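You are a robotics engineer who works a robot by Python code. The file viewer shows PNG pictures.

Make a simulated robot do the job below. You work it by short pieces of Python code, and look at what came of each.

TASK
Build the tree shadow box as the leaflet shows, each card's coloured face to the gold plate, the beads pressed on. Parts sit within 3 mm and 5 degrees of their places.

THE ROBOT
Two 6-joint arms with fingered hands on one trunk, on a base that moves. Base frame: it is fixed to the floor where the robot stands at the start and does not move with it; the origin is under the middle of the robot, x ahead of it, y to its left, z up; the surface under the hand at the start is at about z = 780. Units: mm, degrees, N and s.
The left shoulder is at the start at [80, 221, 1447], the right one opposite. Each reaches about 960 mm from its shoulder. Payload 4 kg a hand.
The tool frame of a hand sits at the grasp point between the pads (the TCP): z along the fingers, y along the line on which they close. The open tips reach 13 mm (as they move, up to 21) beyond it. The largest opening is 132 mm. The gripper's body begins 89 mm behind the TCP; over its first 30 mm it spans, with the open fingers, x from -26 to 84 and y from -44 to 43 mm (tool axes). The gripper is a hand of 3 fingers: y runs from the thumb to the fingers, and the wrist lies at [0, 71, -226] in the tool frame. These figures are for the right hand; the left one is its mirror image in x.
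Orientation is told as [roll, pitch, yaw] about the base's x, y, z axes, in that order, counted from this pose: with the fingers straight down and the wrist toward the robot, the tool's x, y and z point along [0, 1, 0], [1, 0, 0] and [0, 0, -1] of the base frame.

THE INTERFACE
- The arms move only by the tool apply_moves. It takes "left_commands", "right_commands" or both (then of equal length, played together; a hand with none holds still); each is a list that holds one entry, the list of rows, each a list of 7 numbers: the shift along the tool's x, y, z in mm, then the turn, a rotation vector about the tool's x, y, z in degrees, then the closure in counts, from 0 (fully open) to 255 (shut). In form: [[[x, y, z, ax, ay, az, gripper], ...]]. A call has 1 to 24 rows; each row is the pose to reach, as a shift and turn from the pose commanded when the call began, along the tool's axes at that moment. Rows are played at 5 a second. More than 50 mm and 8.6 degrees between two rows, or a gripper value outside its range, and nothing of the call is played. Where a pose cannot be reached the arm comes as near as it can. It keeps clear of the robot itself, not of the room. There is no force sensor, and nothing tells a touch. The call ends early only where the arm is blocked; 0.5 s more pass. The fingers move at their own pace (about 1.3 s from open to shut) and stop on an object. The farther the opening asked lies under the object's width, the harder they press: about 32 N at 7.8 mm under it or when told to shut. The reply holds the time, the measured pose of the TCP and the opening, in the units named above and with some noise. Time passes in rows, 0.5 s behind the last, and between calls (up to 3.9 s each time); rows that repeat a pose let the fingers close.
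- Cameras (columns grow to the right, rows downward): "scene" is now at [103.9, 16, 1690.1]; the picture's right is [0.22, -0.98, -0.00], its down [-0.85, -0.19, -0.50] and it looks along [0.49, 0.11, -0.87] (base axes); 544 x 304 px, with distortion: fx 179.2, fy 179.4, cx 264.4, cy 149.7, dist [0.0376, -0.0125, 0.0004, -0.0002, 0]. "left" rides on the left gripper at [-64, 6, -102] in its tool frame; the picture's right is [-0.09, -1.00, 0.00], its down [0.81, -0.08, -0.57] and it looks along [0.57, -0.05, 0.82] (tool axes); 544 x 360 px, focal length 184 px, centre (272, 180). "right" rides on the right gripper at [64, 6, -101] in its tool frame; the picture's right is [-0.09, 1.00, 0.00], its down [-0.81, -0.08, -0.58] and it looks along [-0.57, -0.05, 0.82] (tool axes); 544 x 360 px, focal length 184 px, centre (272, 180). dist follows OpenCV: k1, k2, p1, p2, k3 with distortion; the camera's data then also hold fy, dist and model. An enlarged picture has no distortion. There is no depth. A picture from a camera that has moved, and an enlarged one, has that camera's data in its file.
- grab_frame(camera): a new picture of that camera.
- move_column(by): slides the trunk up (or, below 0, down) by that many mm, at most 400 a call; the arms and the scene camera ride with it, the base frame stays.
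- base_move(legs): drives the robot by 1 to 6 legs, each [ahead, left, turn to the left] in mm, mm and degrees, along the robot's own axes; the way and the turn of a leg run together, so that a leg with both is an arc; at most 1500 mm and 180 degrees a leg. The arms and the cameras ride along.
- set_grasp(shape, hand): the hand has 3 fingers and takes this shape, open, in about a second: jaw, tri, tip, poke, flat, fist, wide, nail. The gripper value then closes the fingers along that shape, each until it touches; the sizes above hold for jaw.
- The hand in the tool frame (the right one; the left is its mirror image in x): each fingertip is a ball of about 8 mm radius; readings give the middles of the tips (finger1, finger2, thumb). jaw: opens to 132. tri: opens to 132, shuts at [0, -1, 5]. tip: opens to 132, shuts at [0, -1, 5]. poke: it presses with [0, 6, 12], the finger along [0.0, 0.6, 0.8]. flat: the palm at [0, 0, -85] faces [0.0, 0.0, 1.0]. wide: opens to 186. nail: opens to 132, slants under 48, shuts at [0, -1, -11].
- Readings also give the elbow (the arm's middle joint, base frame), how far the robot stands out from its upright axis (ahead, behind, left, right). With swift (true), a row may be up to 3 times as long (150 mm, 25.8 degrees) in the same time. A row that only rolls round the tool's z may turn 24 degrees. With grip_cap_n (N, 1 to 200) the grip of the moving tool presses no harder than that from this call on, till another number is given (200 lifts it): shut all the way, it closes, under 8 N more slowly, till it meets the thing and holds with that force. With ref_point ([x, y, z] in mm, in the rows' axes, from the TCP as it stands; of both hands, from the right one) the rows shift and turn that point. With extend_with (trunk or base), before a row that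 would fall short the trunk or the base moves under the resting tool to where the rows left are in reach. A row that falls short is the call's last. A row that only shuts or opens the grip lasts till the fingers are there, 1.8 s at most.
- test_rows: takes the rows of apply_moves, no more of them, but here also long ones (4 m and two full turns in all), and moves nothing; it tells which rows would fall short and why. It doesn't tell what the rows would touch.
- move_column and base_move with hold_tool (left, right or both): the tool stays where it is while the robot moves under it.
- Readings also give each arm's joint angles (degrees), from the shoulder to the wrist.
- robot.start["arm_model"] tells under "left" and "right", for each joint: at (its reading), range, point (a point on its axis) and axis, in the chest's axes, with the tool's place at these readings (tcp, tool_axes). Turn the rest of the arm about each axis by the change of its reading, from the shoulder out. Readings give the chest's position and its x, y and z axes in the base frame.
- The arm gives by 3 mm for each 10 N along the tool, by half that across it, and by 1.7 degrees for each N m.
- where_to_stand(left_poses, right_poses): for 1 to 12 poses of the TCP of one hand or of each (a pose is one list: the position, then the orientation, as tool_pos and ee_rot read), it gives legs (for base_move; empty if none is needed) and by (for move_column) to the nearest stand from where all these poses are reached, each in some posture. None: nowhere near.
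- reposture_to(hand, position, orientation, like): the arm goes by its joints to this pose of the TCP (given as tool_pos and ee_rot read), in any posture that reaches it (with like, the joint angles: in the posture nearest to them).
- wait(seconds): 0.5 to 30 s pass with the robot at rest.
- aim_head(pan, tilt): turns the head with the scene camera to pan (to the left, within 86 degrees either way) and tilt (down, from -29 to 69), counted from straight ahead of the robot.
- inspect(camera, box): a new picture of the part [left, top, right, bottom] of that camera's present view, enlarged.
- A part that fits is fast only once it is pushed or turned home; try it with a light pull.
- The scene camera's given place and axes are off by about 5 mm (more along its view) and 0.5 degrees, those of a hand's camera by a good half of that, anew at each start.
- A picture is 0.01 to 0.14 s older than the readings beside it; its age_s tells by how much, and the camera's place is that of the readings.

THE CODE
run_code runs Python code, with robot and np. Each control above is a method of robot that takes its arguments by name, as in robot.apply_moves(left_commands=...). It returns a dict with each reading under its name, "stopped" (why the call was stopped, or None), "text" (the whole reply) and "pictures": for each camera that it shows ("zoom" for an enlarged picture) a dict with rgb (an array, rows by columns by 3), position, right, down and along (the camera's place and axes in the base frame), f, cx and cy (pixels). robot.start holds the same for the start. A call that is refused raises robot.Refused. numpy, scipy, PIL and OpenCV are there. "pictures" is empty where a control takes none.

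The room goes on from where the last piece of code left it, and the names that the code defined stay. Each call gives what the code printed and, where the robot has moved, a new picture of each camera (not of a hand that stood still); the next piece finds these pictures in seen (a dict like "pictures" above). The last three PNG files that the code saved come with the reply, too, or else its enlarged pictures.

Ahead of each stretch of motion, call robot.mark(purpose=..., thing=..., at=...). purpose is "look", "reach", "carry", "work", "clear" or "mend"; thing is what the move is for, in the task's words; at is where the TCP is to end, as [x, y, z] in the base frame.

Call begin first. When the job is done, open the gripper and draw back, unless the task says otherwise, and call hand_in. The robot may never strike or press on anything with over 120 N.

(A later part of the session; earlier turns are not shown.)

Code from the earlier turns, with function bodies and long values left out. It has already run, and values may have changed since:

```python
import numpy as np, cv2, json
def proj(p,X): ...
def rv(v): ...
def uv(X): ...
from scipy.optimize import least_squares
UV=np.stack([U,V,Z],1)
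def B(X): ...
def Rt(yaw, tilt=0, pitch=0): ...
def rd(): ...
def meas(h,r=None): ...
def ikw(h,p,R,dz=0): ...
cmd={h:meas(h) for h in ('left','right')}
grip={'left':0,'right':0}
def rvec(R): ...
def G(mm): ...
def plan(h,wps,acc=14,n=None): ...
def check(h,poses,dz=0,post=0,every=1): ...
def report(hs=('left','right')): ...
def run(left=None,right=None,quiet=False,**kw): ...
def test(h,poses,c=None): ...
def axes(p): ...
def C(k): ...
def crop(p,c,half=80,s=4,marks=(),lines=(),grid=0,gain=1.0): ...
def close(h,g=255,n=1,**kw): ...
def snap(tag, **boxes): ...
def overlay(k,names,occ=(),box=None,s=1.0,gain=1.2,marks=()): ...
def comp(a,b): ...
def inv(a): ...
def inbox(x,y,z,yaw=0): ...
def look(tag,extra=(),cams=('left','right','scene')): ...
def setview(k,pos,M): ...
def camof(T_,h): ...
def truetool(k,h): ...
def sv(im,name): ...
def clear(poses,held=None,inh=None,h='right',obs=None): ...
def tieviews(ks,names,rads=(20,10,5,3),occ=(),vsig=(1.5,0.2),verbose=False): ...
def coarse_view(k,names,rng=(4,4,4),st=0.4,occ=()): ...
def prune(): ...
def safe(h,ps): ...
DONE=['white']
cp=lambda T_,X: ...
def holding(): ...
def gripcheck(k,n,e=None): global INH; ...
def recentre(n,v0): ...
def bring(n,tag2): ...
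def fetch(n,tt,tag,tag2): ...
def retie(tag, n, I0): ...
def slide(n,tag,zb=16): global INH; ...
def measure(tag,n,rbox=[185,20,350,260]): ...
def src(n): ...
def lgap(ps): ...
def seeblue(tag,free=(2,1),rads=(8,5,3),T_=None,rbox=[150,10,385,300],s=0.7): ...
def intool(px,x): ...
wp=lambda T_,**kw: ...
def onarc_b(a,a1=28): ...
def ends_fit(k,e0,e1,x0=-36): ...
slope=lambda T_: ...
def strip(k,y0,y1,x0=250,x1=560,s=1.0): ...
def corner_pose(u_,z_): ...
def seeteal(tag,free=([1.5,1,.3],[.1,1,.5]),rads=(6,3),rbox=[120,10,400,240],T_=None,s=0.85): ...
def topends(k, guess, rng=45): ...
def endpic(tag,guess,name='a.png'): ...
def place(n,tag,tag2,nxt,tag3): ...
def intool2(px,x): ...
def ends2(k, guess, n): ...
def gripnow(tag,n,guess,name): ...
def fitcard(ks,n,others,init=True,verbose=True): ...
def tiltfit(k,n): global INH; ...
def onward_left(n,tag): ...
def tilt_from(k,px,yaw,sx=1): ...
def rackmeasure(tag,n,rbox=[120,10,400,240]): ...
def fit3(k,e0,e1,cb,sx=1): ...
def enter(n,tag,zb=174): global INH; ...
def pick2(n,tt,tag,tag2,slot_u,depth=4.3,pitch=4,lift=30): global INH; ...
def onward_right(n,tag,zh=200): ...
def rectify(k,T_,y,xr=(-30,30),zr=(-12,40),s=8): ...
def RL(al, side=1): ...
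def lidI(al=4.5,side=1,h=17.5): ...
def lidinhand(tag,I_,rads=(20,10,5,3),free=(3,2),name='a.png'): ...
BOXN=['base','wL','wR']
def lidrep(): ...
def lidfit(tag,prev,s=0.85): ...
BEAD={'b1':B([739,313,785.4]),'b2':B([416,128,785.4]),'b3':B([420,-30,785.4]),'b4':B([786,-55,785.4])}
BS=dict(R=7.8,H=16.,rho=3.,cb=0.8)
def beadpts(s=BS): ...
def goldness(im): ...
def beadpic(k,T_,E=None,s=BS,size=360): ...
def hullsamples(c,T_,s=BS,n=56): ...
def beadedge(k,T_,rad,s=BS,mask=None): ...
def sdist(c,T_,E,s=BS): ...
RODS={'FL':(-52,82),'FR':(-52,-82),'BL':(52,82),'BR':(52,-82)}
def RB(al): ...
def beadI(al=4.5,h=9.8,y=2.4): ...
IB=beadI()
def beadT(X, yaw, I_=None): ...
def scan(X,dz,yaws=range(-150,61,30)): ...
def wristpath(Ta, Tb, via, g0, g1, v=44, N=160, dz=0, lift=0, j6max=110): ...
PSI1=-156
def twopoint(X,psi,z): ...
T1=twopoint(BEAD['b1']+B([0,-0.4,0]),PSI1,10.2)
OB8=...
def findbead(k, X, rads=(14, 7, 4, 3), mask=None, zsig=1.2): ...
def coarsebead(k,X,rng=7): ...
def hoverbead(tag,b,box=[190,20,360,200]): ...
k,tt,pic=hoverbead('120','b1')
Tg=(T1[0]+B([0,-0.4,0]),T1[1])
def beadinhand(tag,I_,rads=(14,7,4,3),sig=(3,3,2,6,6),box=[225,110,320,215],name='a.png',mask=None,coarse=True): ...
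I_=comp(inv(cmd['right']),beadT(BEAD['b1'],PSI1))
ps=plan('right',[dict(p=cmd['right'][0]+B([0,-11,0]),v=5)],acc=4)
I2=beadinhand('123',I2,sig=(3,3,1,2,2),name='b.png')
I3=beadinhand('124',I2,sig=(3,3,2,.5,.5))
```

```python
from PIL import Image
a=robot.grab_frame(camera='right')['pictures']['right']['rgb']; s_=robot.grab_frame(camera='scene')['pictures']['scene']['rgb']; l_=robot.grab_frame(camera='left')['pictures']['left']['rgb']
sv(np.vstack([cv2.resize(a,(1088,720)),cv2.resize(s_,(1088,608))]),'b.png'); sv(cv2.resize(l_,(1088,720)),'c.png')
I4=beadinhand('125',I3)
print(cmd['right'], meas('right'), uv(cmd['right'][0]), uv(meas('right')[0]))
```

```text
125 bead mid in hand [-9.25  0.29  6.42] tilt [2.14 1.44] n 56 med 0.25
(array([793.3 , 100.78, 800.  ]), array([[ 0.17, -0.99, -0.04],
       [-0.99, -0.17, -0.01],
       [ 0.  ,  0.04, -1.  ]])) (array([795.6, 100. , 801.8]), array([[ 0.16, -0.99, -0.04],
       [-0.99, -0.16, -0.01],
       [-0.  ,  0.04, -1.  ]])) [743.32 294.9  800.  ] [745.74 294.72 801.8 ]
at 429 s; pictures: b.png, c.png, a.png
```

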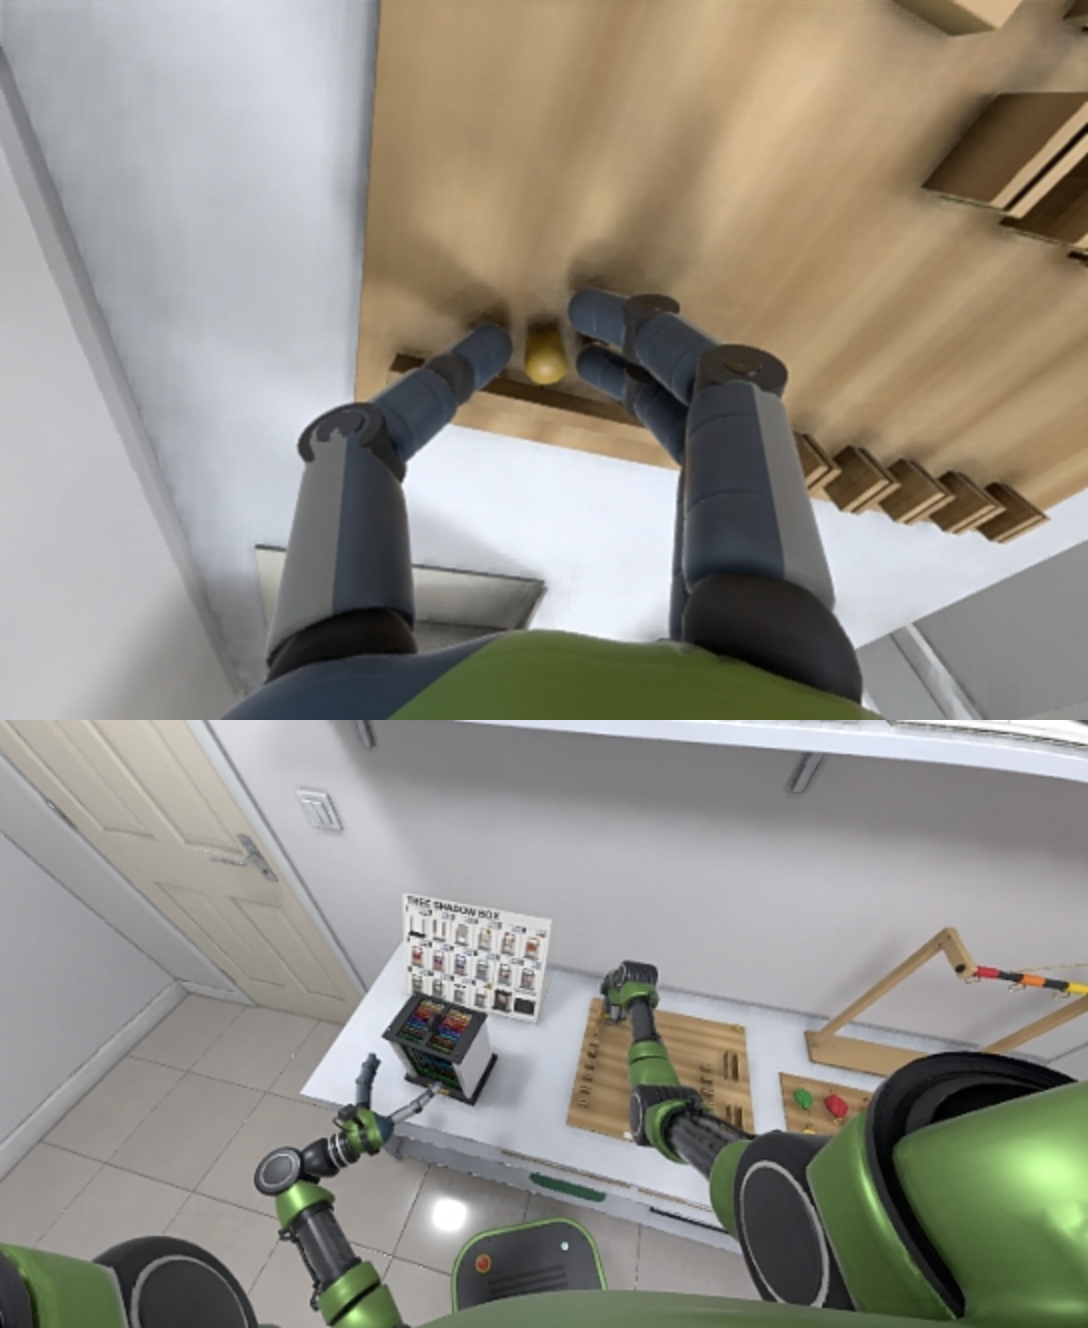

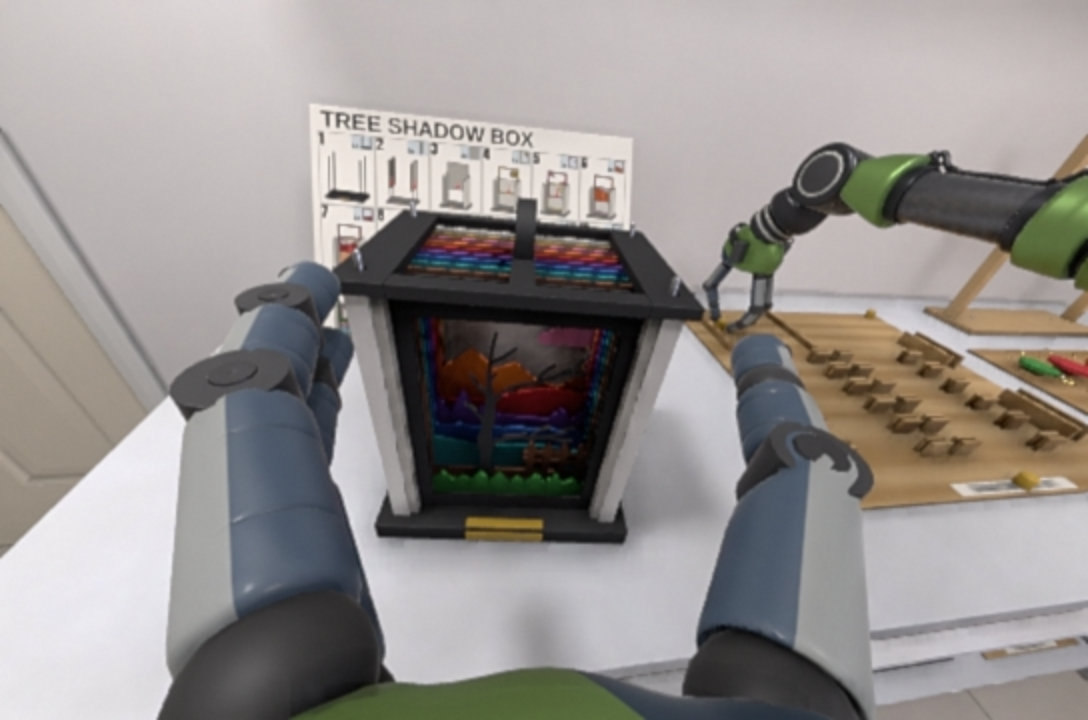

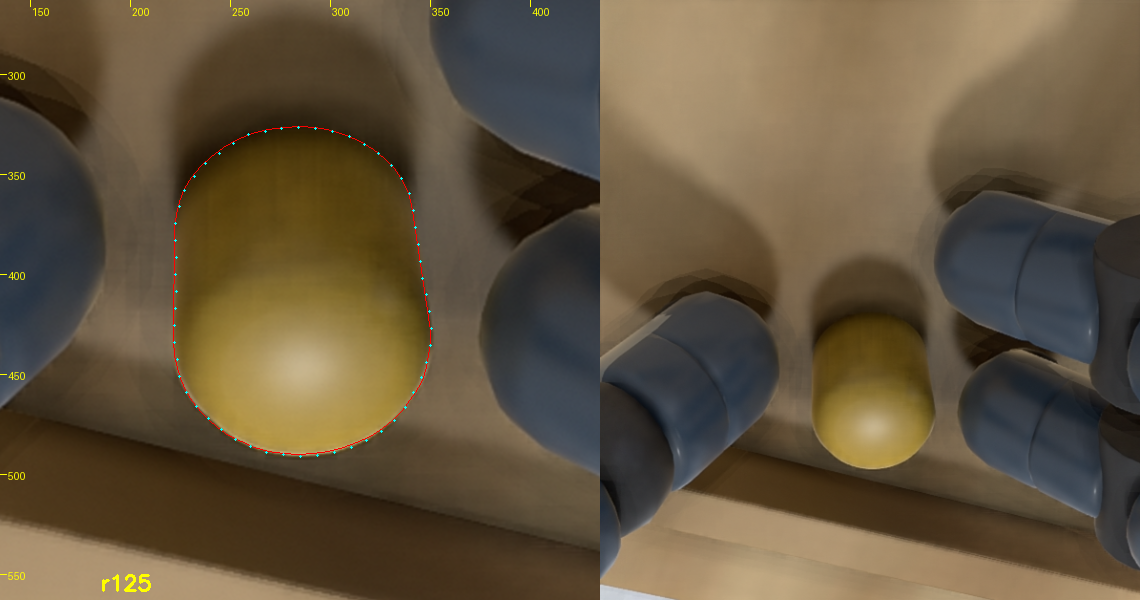

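```python
mid=cp(I4,(0,0,9.8)); d=mid-np.array([0,2.2,4.9]); print(d)
p0,R0=cmd['right']; Tg=(p0+R0@d,R0); tm=meas('right'); print('thumb',uv(tm[0]+R0@(d+[0,-20,4])),'f',uv(tm[0]+R0@(d+[-12,19,5])),uv(tm[0]+R0@(d+[12,19,5])))
ps=plan('right',[wp(Tg,v=8)],acc=6); print(len(ps)); safe('right',ps)
robot.mark(purpose='reach',thing='bead',at=[float(x) for x in Tg[0]])
run(right=ps)
I5=beadinhand('126',comp(inv(cmd['right']),comp((p0,R0),I4)))
```

```text
[-9.25 -1.91  1.52]
thumb [761.75 311.97 795.33] f [721.24 307.07 796.03] [731.   285.14 796.03]
3
right uv [743.95 304.07 800.6 ] err [ 2.72 -0.03  2.21] rot err [  -3.06   -1.21 -170.77] open 22.5 q [ 12.7  25.1  63.6   9.1 -51.8 164.8]
t 430.2 chest z 1398.3 stopped None
126 bead mid in hand [-1.22  2.58  5.57] tilt [1.97 1.06] n 56 med 0.25
at 430 s; pictures: scene, right, a.png
```

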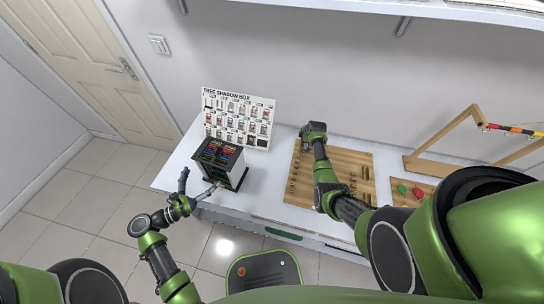

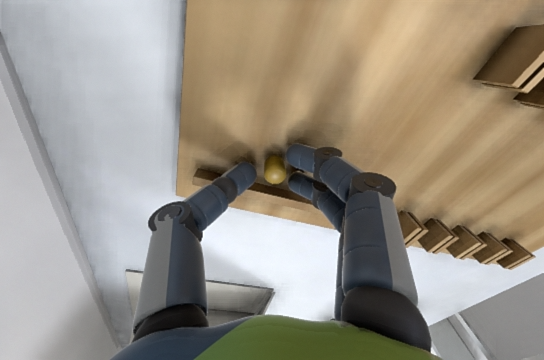

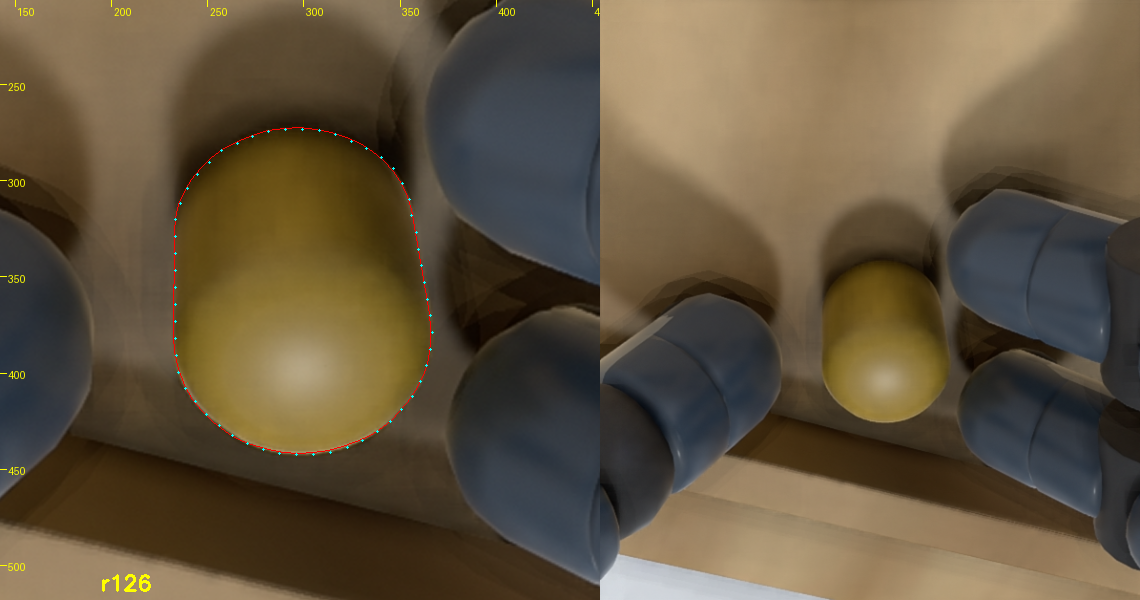

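```python
p0,R0=cmd['right']; d=np.array([-1.2,0.2,0.8]); Tg=(p0+R0@d,R0)
run(right=[(Tg[0],Tg[1],grip['right']),(Tg[0],Tg[1],255)],grip_cap_n=15)
print(rd()['right_fingertips'])
I6=beadinhand('127',comp(inv(cmd['right']),comp((p0,R0),I5)))
```

```text
right uv [743.99 305.93 800.1 ] err [3.46 0.84 2.5 ] rot err [  -3.49   -1.36 -170.76] open 7.7 q [ 12.5  25.3  63.3   8.9 -51.9 165.1]
t 431.8 chest z 1398.3 stopped None
[[12.1, 10.8, 5.4], [-12.0, 8.7, 4.6], [0.0, -10.2, 3.3]]
127 bead mid in hand [-0.28  3.41  4.53] tilt [6.65 2.25] n 36 med 0.32
at 432 s; pictures: scene, right, a.png
```

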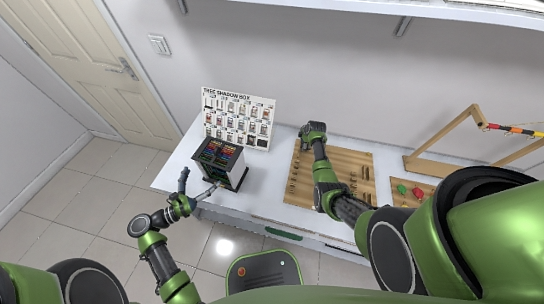

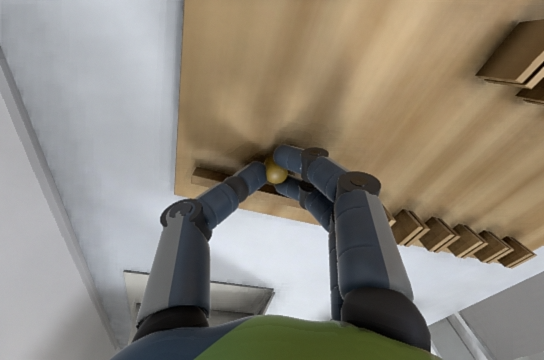

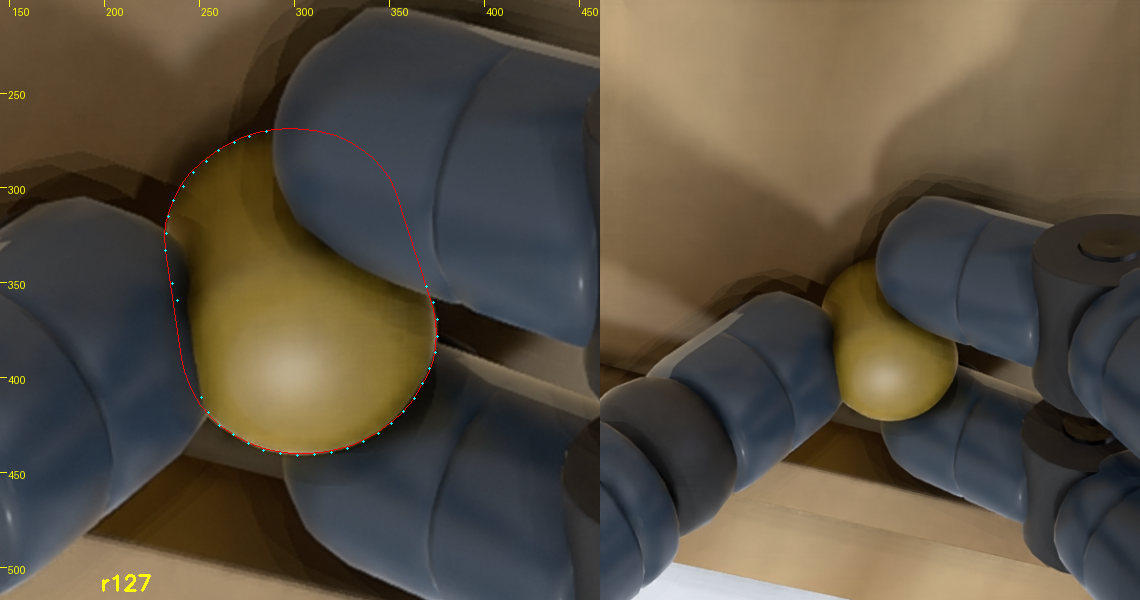

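```python
def tips_over(I_):
    ft=np.array(rd()['right_fingertips']); Ti=inv(I_); return np.round([cp(Ti,f)[2]-8 for f in ft],1)
print('tip clearance',tips_over(I6))
INH=I6
def rodT(r,z,yaw): return beadT(inbox(*RODS[r],z)[0],yaw)
def toolat(r,z,yaw,I_): return comp(rodT(r,z,yaw),inv(I_))
for yaw in (-80,-90,-100,-110):
    for z in (230,198):
        T_=toolat('BR',z,yaw,I6); print(yaw,z,uv(T_[0]),[np.round(s[0],0) for s in ikw('right',*T_,0)[:1]])
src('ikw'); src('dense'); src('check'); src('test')
```

```text
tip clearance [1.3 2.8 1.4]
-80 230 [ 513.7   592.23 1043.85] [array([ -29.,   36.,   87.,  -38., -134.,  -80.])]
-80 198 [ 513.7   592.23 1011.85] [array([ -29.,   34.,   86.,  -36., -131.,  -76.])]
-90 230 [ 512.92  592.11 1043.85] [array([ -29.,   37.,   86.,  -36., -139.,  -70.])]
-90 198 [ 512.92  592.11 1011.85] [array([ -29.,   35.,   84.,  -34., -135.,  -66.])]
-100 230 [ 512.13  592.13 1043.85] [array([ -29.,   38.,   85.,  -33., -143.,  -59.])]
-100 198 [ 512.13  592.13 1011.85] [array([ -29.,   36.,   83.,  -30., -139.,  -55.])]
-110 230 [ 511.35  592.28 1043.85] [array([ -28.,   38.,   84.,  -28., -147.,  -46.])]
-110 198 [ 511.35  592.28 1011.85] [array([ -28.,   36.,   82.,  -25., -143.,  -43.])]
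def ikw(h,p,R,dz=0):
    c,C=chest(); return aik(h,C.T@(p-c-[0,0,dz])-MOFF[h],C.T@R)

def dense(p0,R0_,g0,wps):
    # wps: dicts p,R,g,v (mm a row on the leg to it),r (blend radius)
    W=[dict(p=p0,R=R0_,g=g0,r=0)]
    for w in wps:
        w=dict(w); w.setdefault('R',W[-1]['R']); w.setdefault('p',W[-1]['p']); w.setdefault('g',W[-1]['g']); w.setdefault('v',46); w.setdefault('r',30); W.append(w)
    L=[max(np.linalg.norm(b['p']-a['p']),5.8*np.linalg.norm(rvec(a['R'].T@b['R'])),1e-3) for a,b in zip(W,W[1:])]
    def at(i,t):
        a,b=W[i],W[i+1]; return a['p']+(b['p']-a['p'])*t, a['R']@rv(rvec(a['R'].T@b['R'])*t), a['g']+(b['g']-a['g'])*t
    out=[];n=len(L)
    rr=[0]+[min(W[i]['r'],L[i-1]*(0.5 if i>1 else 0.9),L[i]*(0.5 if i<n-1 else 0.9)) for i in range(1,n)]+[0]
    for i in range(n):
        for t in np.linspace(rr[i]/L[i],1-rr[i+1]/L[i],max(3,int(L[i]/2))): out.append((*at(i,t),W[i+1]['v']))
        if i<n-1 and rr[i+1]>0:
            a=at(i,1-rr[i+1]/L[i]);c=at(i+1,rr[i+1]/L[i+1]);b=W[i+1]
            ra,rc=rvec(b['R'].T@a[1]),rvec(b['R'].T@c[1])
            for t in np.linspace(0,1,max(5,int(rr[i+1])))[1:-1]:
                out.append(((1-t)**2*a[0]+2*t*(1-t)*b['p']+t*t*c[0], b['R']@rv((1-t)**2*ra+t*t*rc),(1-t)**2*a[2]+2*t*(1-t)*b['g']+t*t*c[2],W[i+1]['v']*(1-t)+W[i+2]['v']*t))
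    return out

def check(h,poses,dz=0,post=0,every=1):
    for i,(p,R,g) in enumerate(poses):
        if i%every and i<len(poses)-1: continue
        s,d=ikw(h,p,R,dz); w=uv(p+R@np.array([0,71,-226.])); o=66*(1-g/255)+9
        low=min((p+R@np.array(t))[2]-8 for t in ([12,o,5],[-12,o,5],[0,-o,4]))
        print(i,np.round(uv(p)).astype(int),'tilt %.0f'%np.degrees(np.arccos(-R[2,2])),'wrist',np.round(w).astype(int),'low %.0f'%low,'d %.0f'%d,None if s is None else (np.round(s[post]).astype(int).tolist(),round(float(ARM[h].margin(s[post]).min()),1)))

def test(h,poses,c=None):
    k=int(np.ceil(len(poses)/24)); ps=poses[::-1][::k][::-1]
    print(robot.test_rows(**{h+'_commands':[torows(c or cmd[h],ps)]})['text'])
at 432 s; pictures: none, as the robot has not moved
```

```python
R0=np.array([[0,1,0],[1,0,0],[0,0,-1.]]).T
report(('right',))
for yaw in (-80,-90,-100,-110):
    for z in (230,198):
        T_=toolat('BR',z,yaw,I6); s=ikw('right',*T_,0); print(yaw,z,uv(T_[0]),np.round(s[0][0],0),round(s[1]))
Tp=cmd['right']; Th=toolat('BR',230,-95,I6)
ps=plan('right',[dict(p=Tp[0]+[0,0,14],v=9,r=8),dict(p=Tp[0]+B([-15,0,130]),R=Rt(-140,0,3),v=40,r=80),dict(p=B([580,480,1065]),R=Rt(-110,0,5),v=44,r=80),wp(Th,v=30)],acc=10)
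print(len(ps)); check('right',ps); clear(ps,obs=OB8); print(lgap(ps)); test('right',ps)
```

```text
right uv [743.99 305.93 800.1 ] err [3.46 0.84 2.5 ] rot err [-0.09 -0.04 -0.4 ] open 7.7 q [ 12.5  25.3  63.3   8.9 -51.9 165.1]
t 431.8 chest z 1398.3 stopped None
-80 230 [ 512.38  600.56 1044.03] [ -22.   33.   94.   28. -105.  140.] 546
-80 198 [ 512.38  600.56 1012.03] [ -22.   31.   92.   28. -101.  138.] 554
-90 230 [ 513.06  600.54 1044.03] [ -23.   32.   95.   24. -102.  148.] 540
-90 198 [ 513.06  600.54 1012.03] [-23.  30.  93.  24. -98. 146.] 548
-100 230 [ 513.73  600.4  1044.03] [-23.  31.  97.  19. -99. 156.] 535
-100 198 [ 513.73  600.4  1012.03] [-23.  29.  95.  19. -95. 155.] 543
-110 230 [ 514.37  600.15 1044.03] [-24.  31.  98.  14. -97. 165.] 530
-110 198 [ 514.37  600.15 1012.03] [-24.  28.  96.  14. -93. 163.] 538
18
0 [741 305 802] tilt 2 wrist [ 685  280 1031] low 790 d 646 ([13, 25, 65, 9, -53, 165], 7.2)
1 [740 305 814] tilt 2 wrist [ 684  279 1043] low 802 d 639 ([13, 24, 67, 9, -55, 164], 7.5)
2 [738 305 835] tilt 1 wrist [ 680  275 1062] low 822 d 624 ([13, 23, 72, 12, -59, 162], 10.5)
3 [734 305 864] tilt 0 wrist [ 673  268 1090] low 851 d 603 ([14, 22, 79, 15, -64, 157], 14.5)
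4 [727 308 901] tilt 2 wrist [ 665  262 1125] low 887 d 578 ([14, 21, 86, 18, -70, 153], 18.7)
5 [712 322 935] tilt 3 wrist [ 651  267 1157] low 921 d 552 ([13, 21, 92, 21, -75, 151], 21.2)
6 [691 347 960] tilt 3 wrist [ 634  284 1181] low 947 d 530 ([11, 20, 98, 23, -80, 150], 21.7)
7 [668 374 982] tilt 4 wrist [ 616  306 1203] low 968 d 511 ([8, 19, 102, 24, -84, 151], 21.4)
8 [ 645  401 1003] tilt 4 wrist [ 598  329 1224] low 990 d 494 ([5, 20, 106, 25, -88, 151], 20.9)
9 [ 623  429 1025] tilt 4 wrist [ 580  351 1245] low 1011 d 479 ([1, 20, 109, 25, -91, 152], 20.3)
10 [ 600  457 1042] tilt 4 wrist [ 565  377 1262] low 1028 d 471 ([-3, 21, 111, 26, -94, 152], 19.6)
11 [ 580  486 1052] tilt 3 wrist [ 553  408 1274] low 1039 d 472 ([-7, 23, 110, 26, -97, 153], 18.2)
12 [ 562  514 1056] tilt 1 wrist [ 543  440 1280] low 1042 d 480 ([-11, 25, 109, 25, -98, 153], 16.5)
13 [ 547  540 1054] tilt 1 wrist [ 535  474 1281] low 1041 d 493 ([-15, 27, 106, 24, -100, 153], 15.5)
14 [ 533  565 1050] tilt 3 wrist [ 529  507 1280] low 1038 d 510 ([-18, 28, 102, 23, -100, 153], 14.9)
15 [ 522  584 1047] tilt 5 wrist [ 523  533 1278] low 1034 d 525 ([-21, 30, 99, 22, -100, 153], 14.6)
16 [ 516  596 1045] tilt 7 wrist [ 520  550 1277] low 1032 d 534 ([-22, 31, 97, 22, -100, 152], 14.6)
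17 [ 513  600 1044] tilt 7 wrist [ 519  555 1277] low 1031 d 537 ([-23, 32, 96, 22, -100, 152], 14.5)
{'lidtop': (29, 16), 'handle': (49, 17), 'rodRF': (83, 17), 'rodRB': (21, 17), 'leaf': (46, 9), 'wall': (93, 0), 'holders': (41, 0)}
[401, 402, 404, 408, 413, 409, 394, 371, 344, 313, 281, 251, 223, 199, 178, 162, 153, 151]
every row is in reach
right fingertips at the last pose, as now bent (base frame): [[658.0, 440.0, 1040.0], [636.0, 450.0, 1041.0], [654.0, 464.0, 1040.0]]
at 432 s; pictures: scene
```

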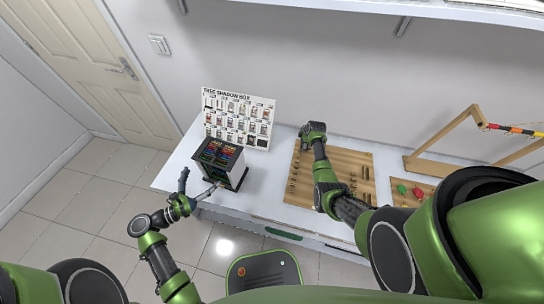

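```python
OB8['leaf']=([672,495,780],[830,930,1090])
Th=toolat('BR',230,-100,I6)
robot.mark(purpose='carry',thing='bead',at=[float(x) for x in toolat('BR',198.6,-100,I6)[0]])
ps=plan('right',[dict(p=cmd['right'][0]+B([-2,-2,22]),v=9)],acc=8); print(len(ps)); safe('right',ps)
run(right=ps); print(rd()['right_fingertips'])
I7=beadinhand('128',I6,rads=(7,4,3)); print(tips_over(I7))
```

```text
4
right uv [740.42 302.54 820.2 ] err [ 1.89 -0.56  0.6 ] rot err [-0.08  0.18 -0.5 ] open 7.7 q [ 12.8  24.4  68.1   8.7 -55.9 165.6]
t 433.0 chest z 1398.3 stopped None
[[12.1, 10.8, 5.4], [-12.0, 8.7, 4.6], [0.0, -10.2, 3.3]]
128 bead mid in hand [-0.96  3.51  5.68] tilt [6.57 3.55] n 38 med 0.27
[2.1 4.1 2.5]
at 433 s; pictures: scene, right, a.png
```

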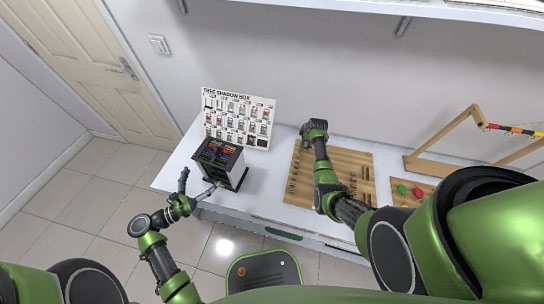

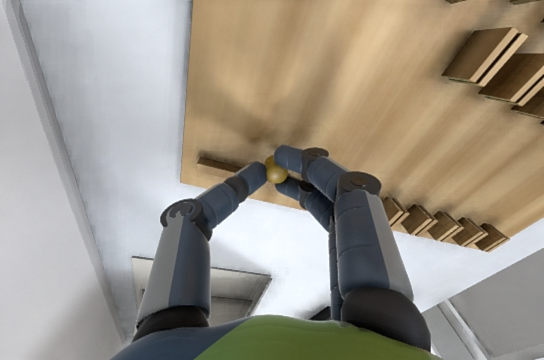

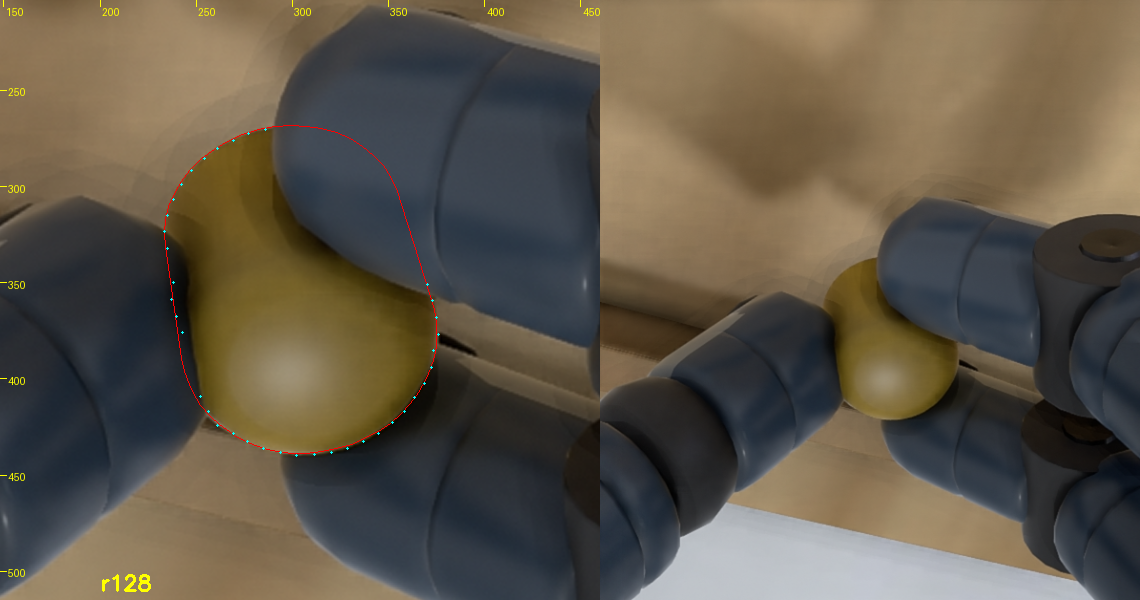

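```python
def heldbead(k,I_,rads=(5,3,3),name='a.png',xs=0.35,ty=(1.0,2.0),show=True):
    # the bead in the three fingertips; the groove between the two fingers fixes x
    c=C(k); Tc=c['cmd']['right']; keep=(c['position'].copy(),axes(c)); setview(k,*camof(Tc,'right')); c=C(k)
    m0=cp(I_,(0,0,9.8)); t0=rvec(I_[1]@RB(0).T)[:2]; x=np.r_[m0,t0]
    def mk(x): R=rv([x[3],x[4],0])@RB(0); return (x[:3]-R@[0,0,9.8],R)
    im=c['rgb'].astype(float)
    for rad in rads:
        T_=comp(Tc,mk(x)); E=beadedge(k,T_,rad)
        # leave out edges made by a finger in front of the bead
        qm=proj(c,cp(T_,(0,0,9.8)))[0]; th=proj(c,cp(Tc,(0,-8,0)))[0]; f1=proj(c,cp(Tc,(12,10,4)))[0]; sc=c['f']/122
        E=E[(np.linalg.norm(E-f1,axis=1)>9.3*sc)&~((E[:,0]<qm[0]-4*sc)&(E[:,1]>qm[1]-3.4*sc)&(E[:,1]<qm[1]+6.2*sc))]
        s=least_squares(lambda y:np.r_[sdist(c,comp(Tc,mk(y)),E),y[0]/xs*0.6,(y[4]-ty[0])/ty[1]*0.6],x,loss='soft_l1',f_scale=1.); x=s.x
    I2=mk(x); print(k,'mid',np.round(x[:3],2),'tilt',np.round(x[3:],2),'n',len(E),'med',np.median(np.abs(s.fun)).round(2))
    pic=beadpic(k,comp(Tc,I2),E,size=500); setview(k,*keep)
    if show: sv(pic,name)
    return I2,pic
Ia,pa=heldbead('r127',I6,show=False); Ib,pb=heldbead('r128',I7,show=False); sv(np.hstack([pa,pb]),'a.png'); print(tips_over(Ib))
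INH=Ib; Th=toolat('BR',230,-100,Ib); Tp=cmd['right']
ps=plan('right',[dict(p=Tp[0]+B([-15,0,110]),R=Rt(-142,0,3),v=40,r=80),dict(p=B([580,480,1065]),R=Rt(-113,0,5),v=44,r=80),wp(Th,v=30)],acc=10)
print(len(ps)); check('right',ps,every=4); clear(ps,obs=OB8); print(min(lgap(ps))); safe('right',ps)
```

```text
r127 mid [0.32 3.4  3.72] tilt [6.41 0.26] n 28 med 0.24
r128 mid [-0.11  3.47  4.52] tilt [5.73 0.94] n 29 med 0.23
[1.5 2.4 1.7]
17
0 [738 303 824] tilt 2 wrist [ 682  277 1053] low 812 d 631 ([13, 24, 70, 9, -57, 165], 7.5)
4 [712 320 928] tilt 2 wrist [ 649  269 1151] low 914 d 553 ([13, 20, 92, 19, -74, 154], 18.3)
8 [ 624  425 1023] tilt 4 wrist [ 578  350 1243] low 1009 d 477 ([1, 20, 109, 23, -90, 154], 18.0)
12 [ 548  539 1055] tilt 0 wrist [ 528  472 1281] low 1042 d 487 ([-15, 26, 107, 21, -98, 156], 16.1)
16 [ 513  600 1044] tilt 6 wrist [ 509  552 1276] low 1031 d 529 ([-23, 31, 98, 18, -98, 156], 16.2)
{'lidtop': (29, 16), 'handle': (52, 16), 'rodRF': (82, 16), 'rodRB': (22, 15), 'leaf': (24, 8), 'wall': (96, 0), 'holders': (55, 0)}
150
at 433 s; pictures: scene, a.png
```

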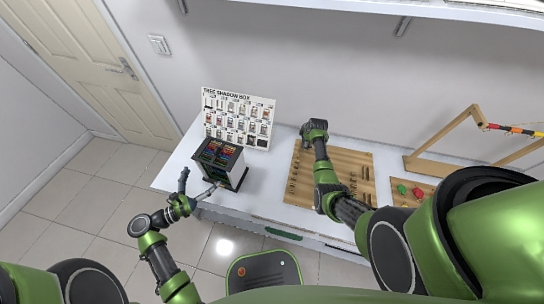

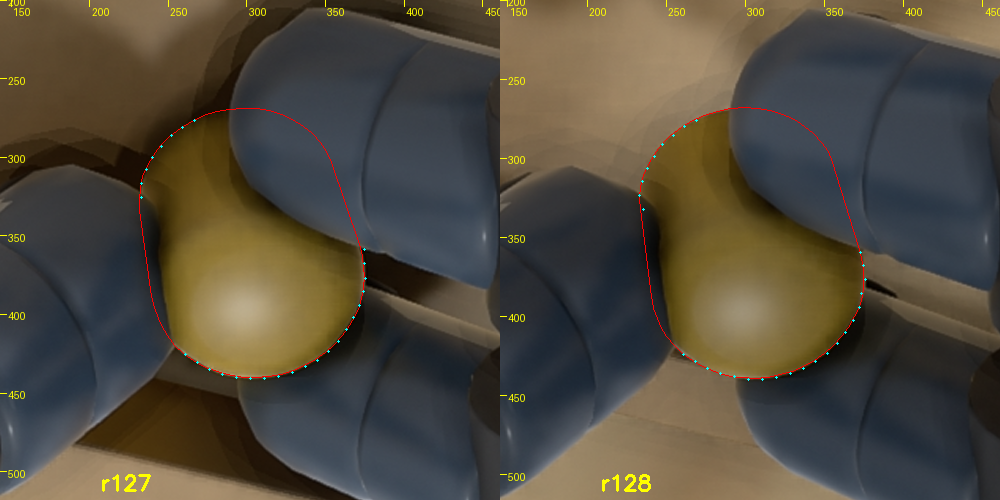

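```python
ps=plan('right',[dict(p=Tp[0]+B([-35,0,110]),R=Rt(-142,0,3),v=40,r=80),dict(p=B([560,475,1065]),R=Rt(-113,0,5),v=44,r=80),wp(Th,v=30)],acc=10)
print(len(ps)); check('right',ps,every=4); clear(ps,obs=OB8); print(min(lgap(ps))); safe('right',ps)
run(right=ps); print(rd()['right_fingertips'])
prune(); ks=look('129'); print(ks,[C(k)['rgb'].shape for k in ks])
I8,pa=heldbead('r129',Ib,show=False)
X=inbox(*RODS['BR'],218)[0]
ims=[]
for k,h in (('l129',110),('r129',220),('s129',50)):
    c=C(k); q=proj(c,X)[0]; ims.append(cv2.resize(crop(c,np.round(q),(h,h),250/h,grid=50),(500,500)))
sv(np.vstack([np.hstack(ims[:2]),np.hstack([ims[2],pa])]),'a.png')
```

```text
17
0 [737 303 824] tilt 2 wrist [ 681  277 1053] low 812 d 630 ([13, 23, 70, 9, -57, 165], 7.4)
4 [697 317 923] tilt 2 wrist [ 635  267 1146] low 910 d 542 ([13, 18, 95, 18, -74, 155], 17.4)
8 [ 608  418 1020] tilt 4 wrist [ 561  343 1240] low 1006 d 461 ([1, 17, 113, 23, -91, 155], 17.2)
12 [ 538  535 1055] tilt 0 wrist [ 518  467 1281] low 1042 d 477 ([-15, 24, 109, 21, -99, 157], 15.4)
16 [ 513  600 1044] tilt 6 wrist [ 509  552 1276] low 1031 d 529 ([-23, 31, 98, 18, -98, 156], 16.2)
{'lidtop': (29, 16), 'handle': (52, 16), 'rodRF': (82, 16), 'rodRB': (22, 15), 'leaf': (40, 8), 'wall': (96, 0), 'holders': (54, 0)}
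150
right uv [ 515.92  602.33 1044.1 ] err [2.45 1.88 0.01] rot err [-0.28  0.01 -0.54] open 6.6 q [-23.4  30.8  97.3  17.8 -98.  156. ]
t 437.5 chest z 1399.0 stopped None
[[12.1, 10.8, 5.4], [-12.1, 5.6, 3.6], [0.0, -10.2, 3.3]]
['l129', 'r129', 's129'] [(1184, 1478, 3), (1256, 1699, 3), (504, 544, 3)]
r129 mid [0.35 3.78 3.76] tilt [ 2.2  24.62] n 20 med 0.81
at 437 s; pictures: scene, right, a.png
```

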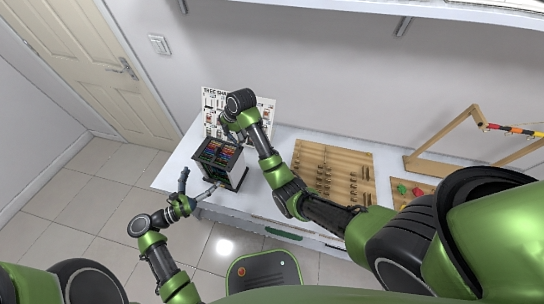

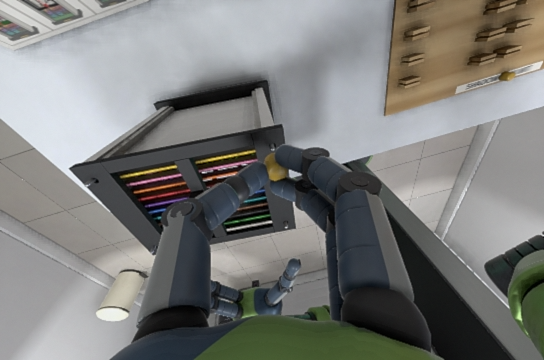

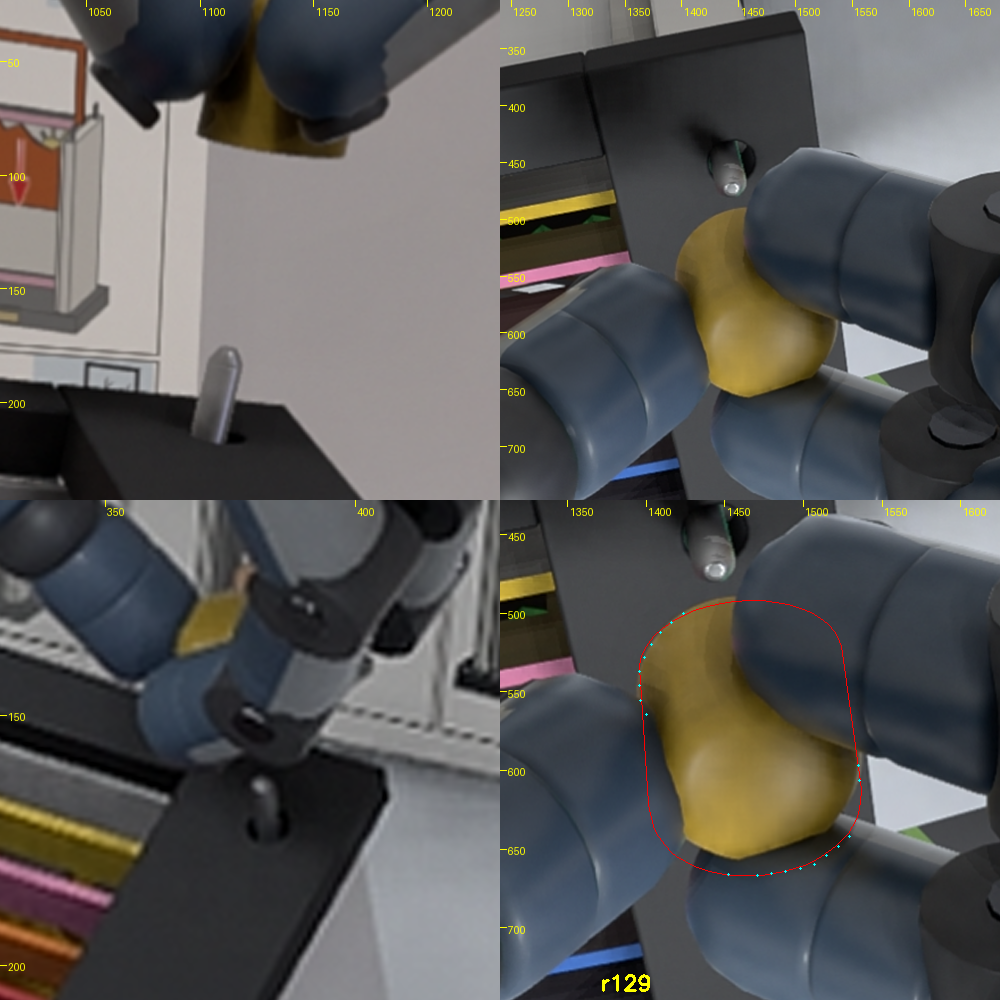

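```python
ims=[]
for k,h,q in (('l129',70,(1132,70)),('r129',130,(1465,575))):
    c=C(k); im=crop(c,q,(h,h),350/h,grid=20); ims.append(cv2.resize(np.uint8(255*(np.array(im)/255.)**0.7),(700,700)))
sv(np.hstack(ims),'a.png')
print(C('l129')['position']@UV, C('r129')['position']@UV)
```

```text
[ 240.52  710.32 1076.14] [ 588.09  592.03 1149.53]
at 437 s; pictures: a.png
```

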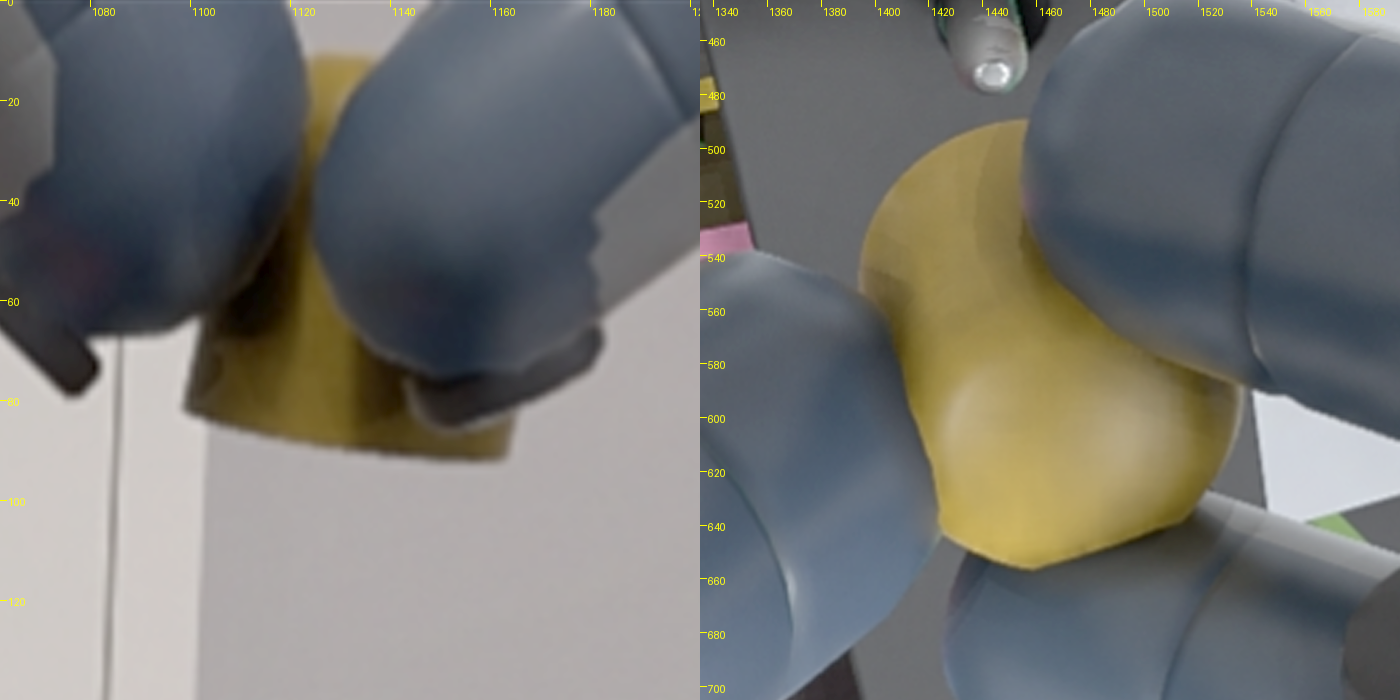

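```python
c=C('l119'); setview('l129',c['position'],axes(c)); c=C('s119'); setview('s129',c['position'],axes(c))
tieviews(['l129','s129'],BOXN+['lid'],occ=DONE,rads=(5,3),vsig=(1.8,0.15),verbose=True)
setview('r129',*camof(meas('right'),'right'))
print(coarse_view('r129',['lid'],rng=(5,5,2),st=0.5))
tieviews(['r129'],BOXN+['lid'],occ=DONE,rads=(8,5,3),vsig=(3,0.3),verbose=True)
tt=truetool('r129','right'); print('true tool',uv(tt[0]),'off',UV.T@(tt[0]-cmd['right'][0]),UV.T@rvec(tt[1]@cmd['right'][1].T))
tips=[inbox(*RODS[r],208)[0] for r in RODS]
sv(overlay('r129',['lid']+BOXN,box=(250,0,1699,1100),s=0.95,marks=tips),'a.png'); sv(overlay('l129',['lid']+BOXN,box=(100,0,1400,520),s=1.1,marks=tips),'b.png')
```

```text
l129/base n=20 in=19 med=0.45 | l129/wL n=48 in=47 med=0.22 | l129/wR n=50 in=49 med=0.32 | l129/lid n=122 in=93 med=0.38 | s129/base n=25 in=16 med=0.49 | s129/wL n=57 in=53 med=0.05 | s129/wR n=73 in=69 med=0.36 | s129/lid n=132 in=127 med=0.14
l129 [-1.66  0.94 -3.1   0.06  0.11  0.06]
s129 [0.31 0.56 0.27 0.   0.   0.05]
(array([-2., -1.,  1.]), 0.83, 0.23)
r129/base n=25 in=20 med=0.71 | r129/wL n=53 in=44 med=0.52 | r129/wR n=52 in=47 med=0.28 | r129/lid n=81 in=67 med=0.43
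r129 [ 1.14  2.44  1.07 -0.03 -0.   -0.01]
true tool [ 513.76  601.41 1045.16] off [0.3  0.97 1.07] [-0.28  0.05 -0.63]
at 437 s; pictures: a.png, b.png
```

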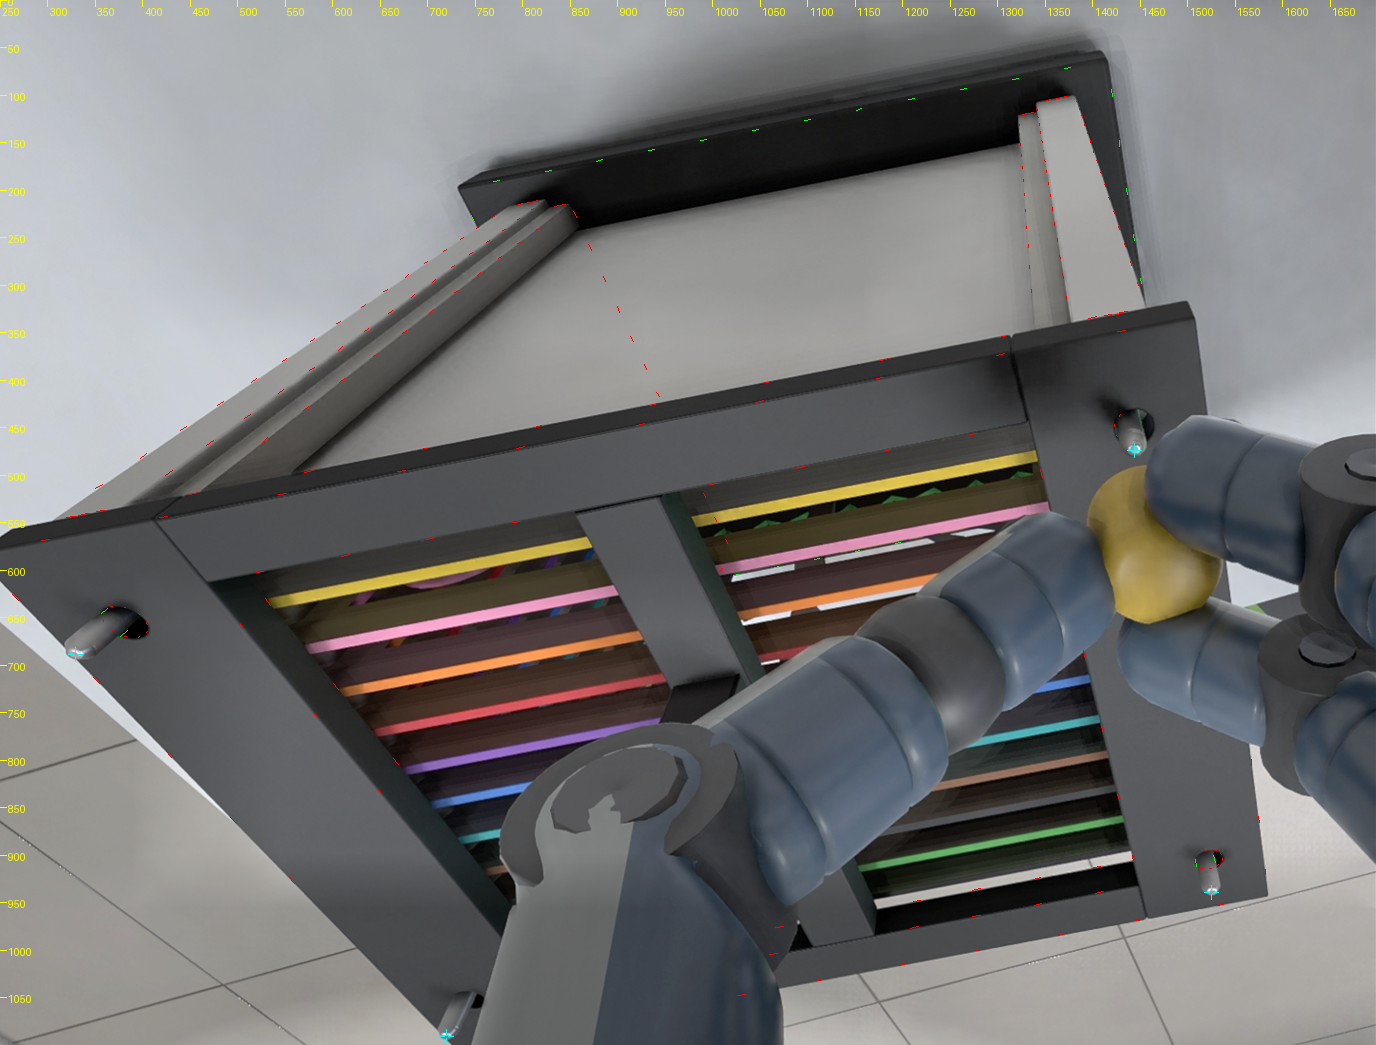

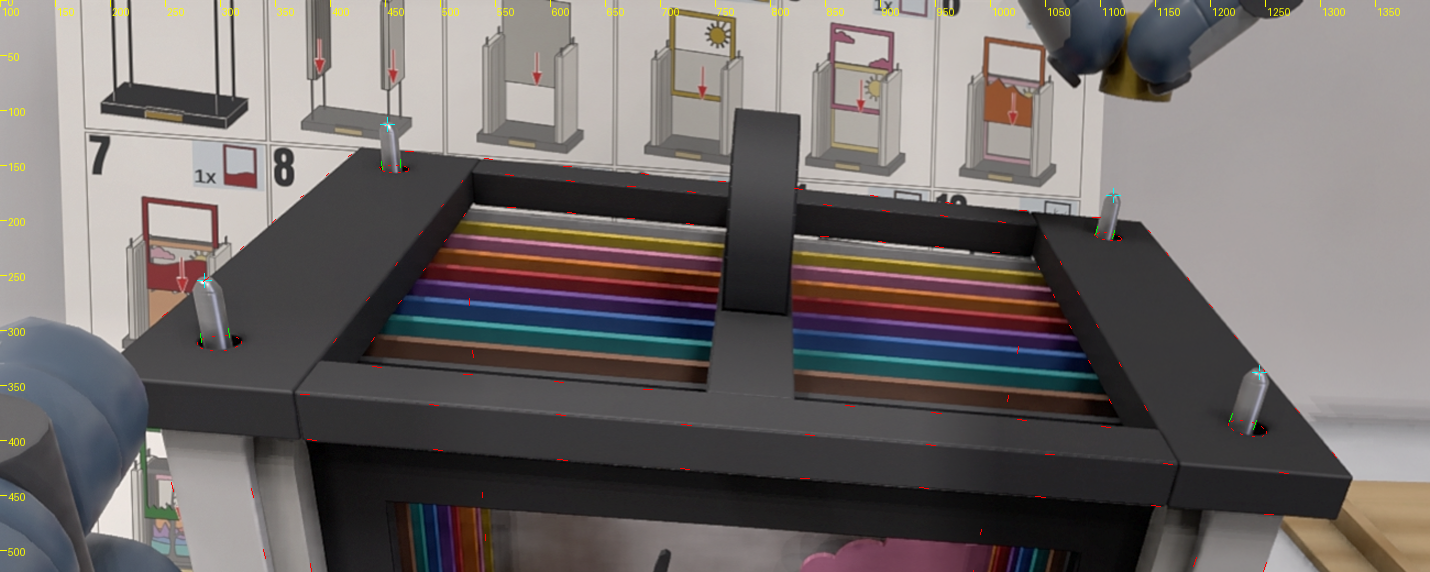

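```python
def beadfit(ks,T0_,masks={},rads=(10,5,3),sig=(4,4,4,15,15),size=600,zs=None):
    x=np.zeros(5); m0=cp(T0_,(0,0,8))
    def mk(x): R=rv(UV@np.r_[x[3:],0])@T0_[1]; return (m0+UV@x[:3]-R@[0,0,8.],R)
    cs={k:C(k) for k in ks}
    for rad in rads:
        Es={k:beadedge(k,mk(x),rad*(1 if k[0]=='r' else .6 if rad>3 else .8),mask=masks.get(k)) for k in ks}
        s=least_squares(lambda y:np.concatenate([sdist(cs[k],mk(y),Es[k])/0.4 for k in ks if len(Es[k])]+[y/np.array(sig)]),x,loss='soft_l1',f_scale=1.5); x=s.x
    T_=mk(x); sd=np.sqrt(np.diag(np.linalg.inv(s.jac.T@s.jac)))
    print({k:(len(Es[k]),np.median(np.abs(sdist(cs[k],T_,Es[k]))).round(2)) for k in ks if len(Es[k])},'sd',np.round(sd,2))
    return T_,[beadpic(k,T_,Es[k],size=size) for k in ks]
def beadrep(T_,r):
    Tb=comp(inv(inbox(*RODS[r],0)),T_); a=Tb[1][:,2]; print(r,'bead bottom vs rod (box axes)',np.round(Tb[0],2),'lean x,y',np.round(np.degrees(np.arcsin(a[:2])),2))
ml=lambda q:((q[:,1]>66)&~((q[:,0]>1150)&(q[:,1]<83)))|((q[:,1]<16)&(q[:,0]>1123)&(q[:,0]<1137))
mr=lambda q:((q[:,1]<552)&(q[:,0]<1454))|((q[:,0]>1520)&(q[:,1]>588)&(q[:,1]<630))
Tb,pics=beadfit(['l129','r129'],comp(tt,Ib),masks={'l129':ml,'r129':mr}); beadrep(Tb,'BR'); sv(np.hstack(pics),'a.png')
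I9=comp(inv(tt),Tb); print('in hand',cp(I9,(0,0,9.8)),rvec(I9[1]@RB(0).T),tips_over(I9))
```

```text
{'l129': (22, np.float64(0.18)), 'r129': (16, np.float64(0.06))} sd [0.03 0.03 0.04 0.27 0.32]
BR bead bottom vs rod (box axes) [  0.56   0.63 229.32] lean x,y [ 4.51 -0.57]
in hand [1.14 3.65 6.34] [ 6.27 -3.59 -0.25] [4.2 3.9 3.2]
at 437 s; pictures: a.png
```

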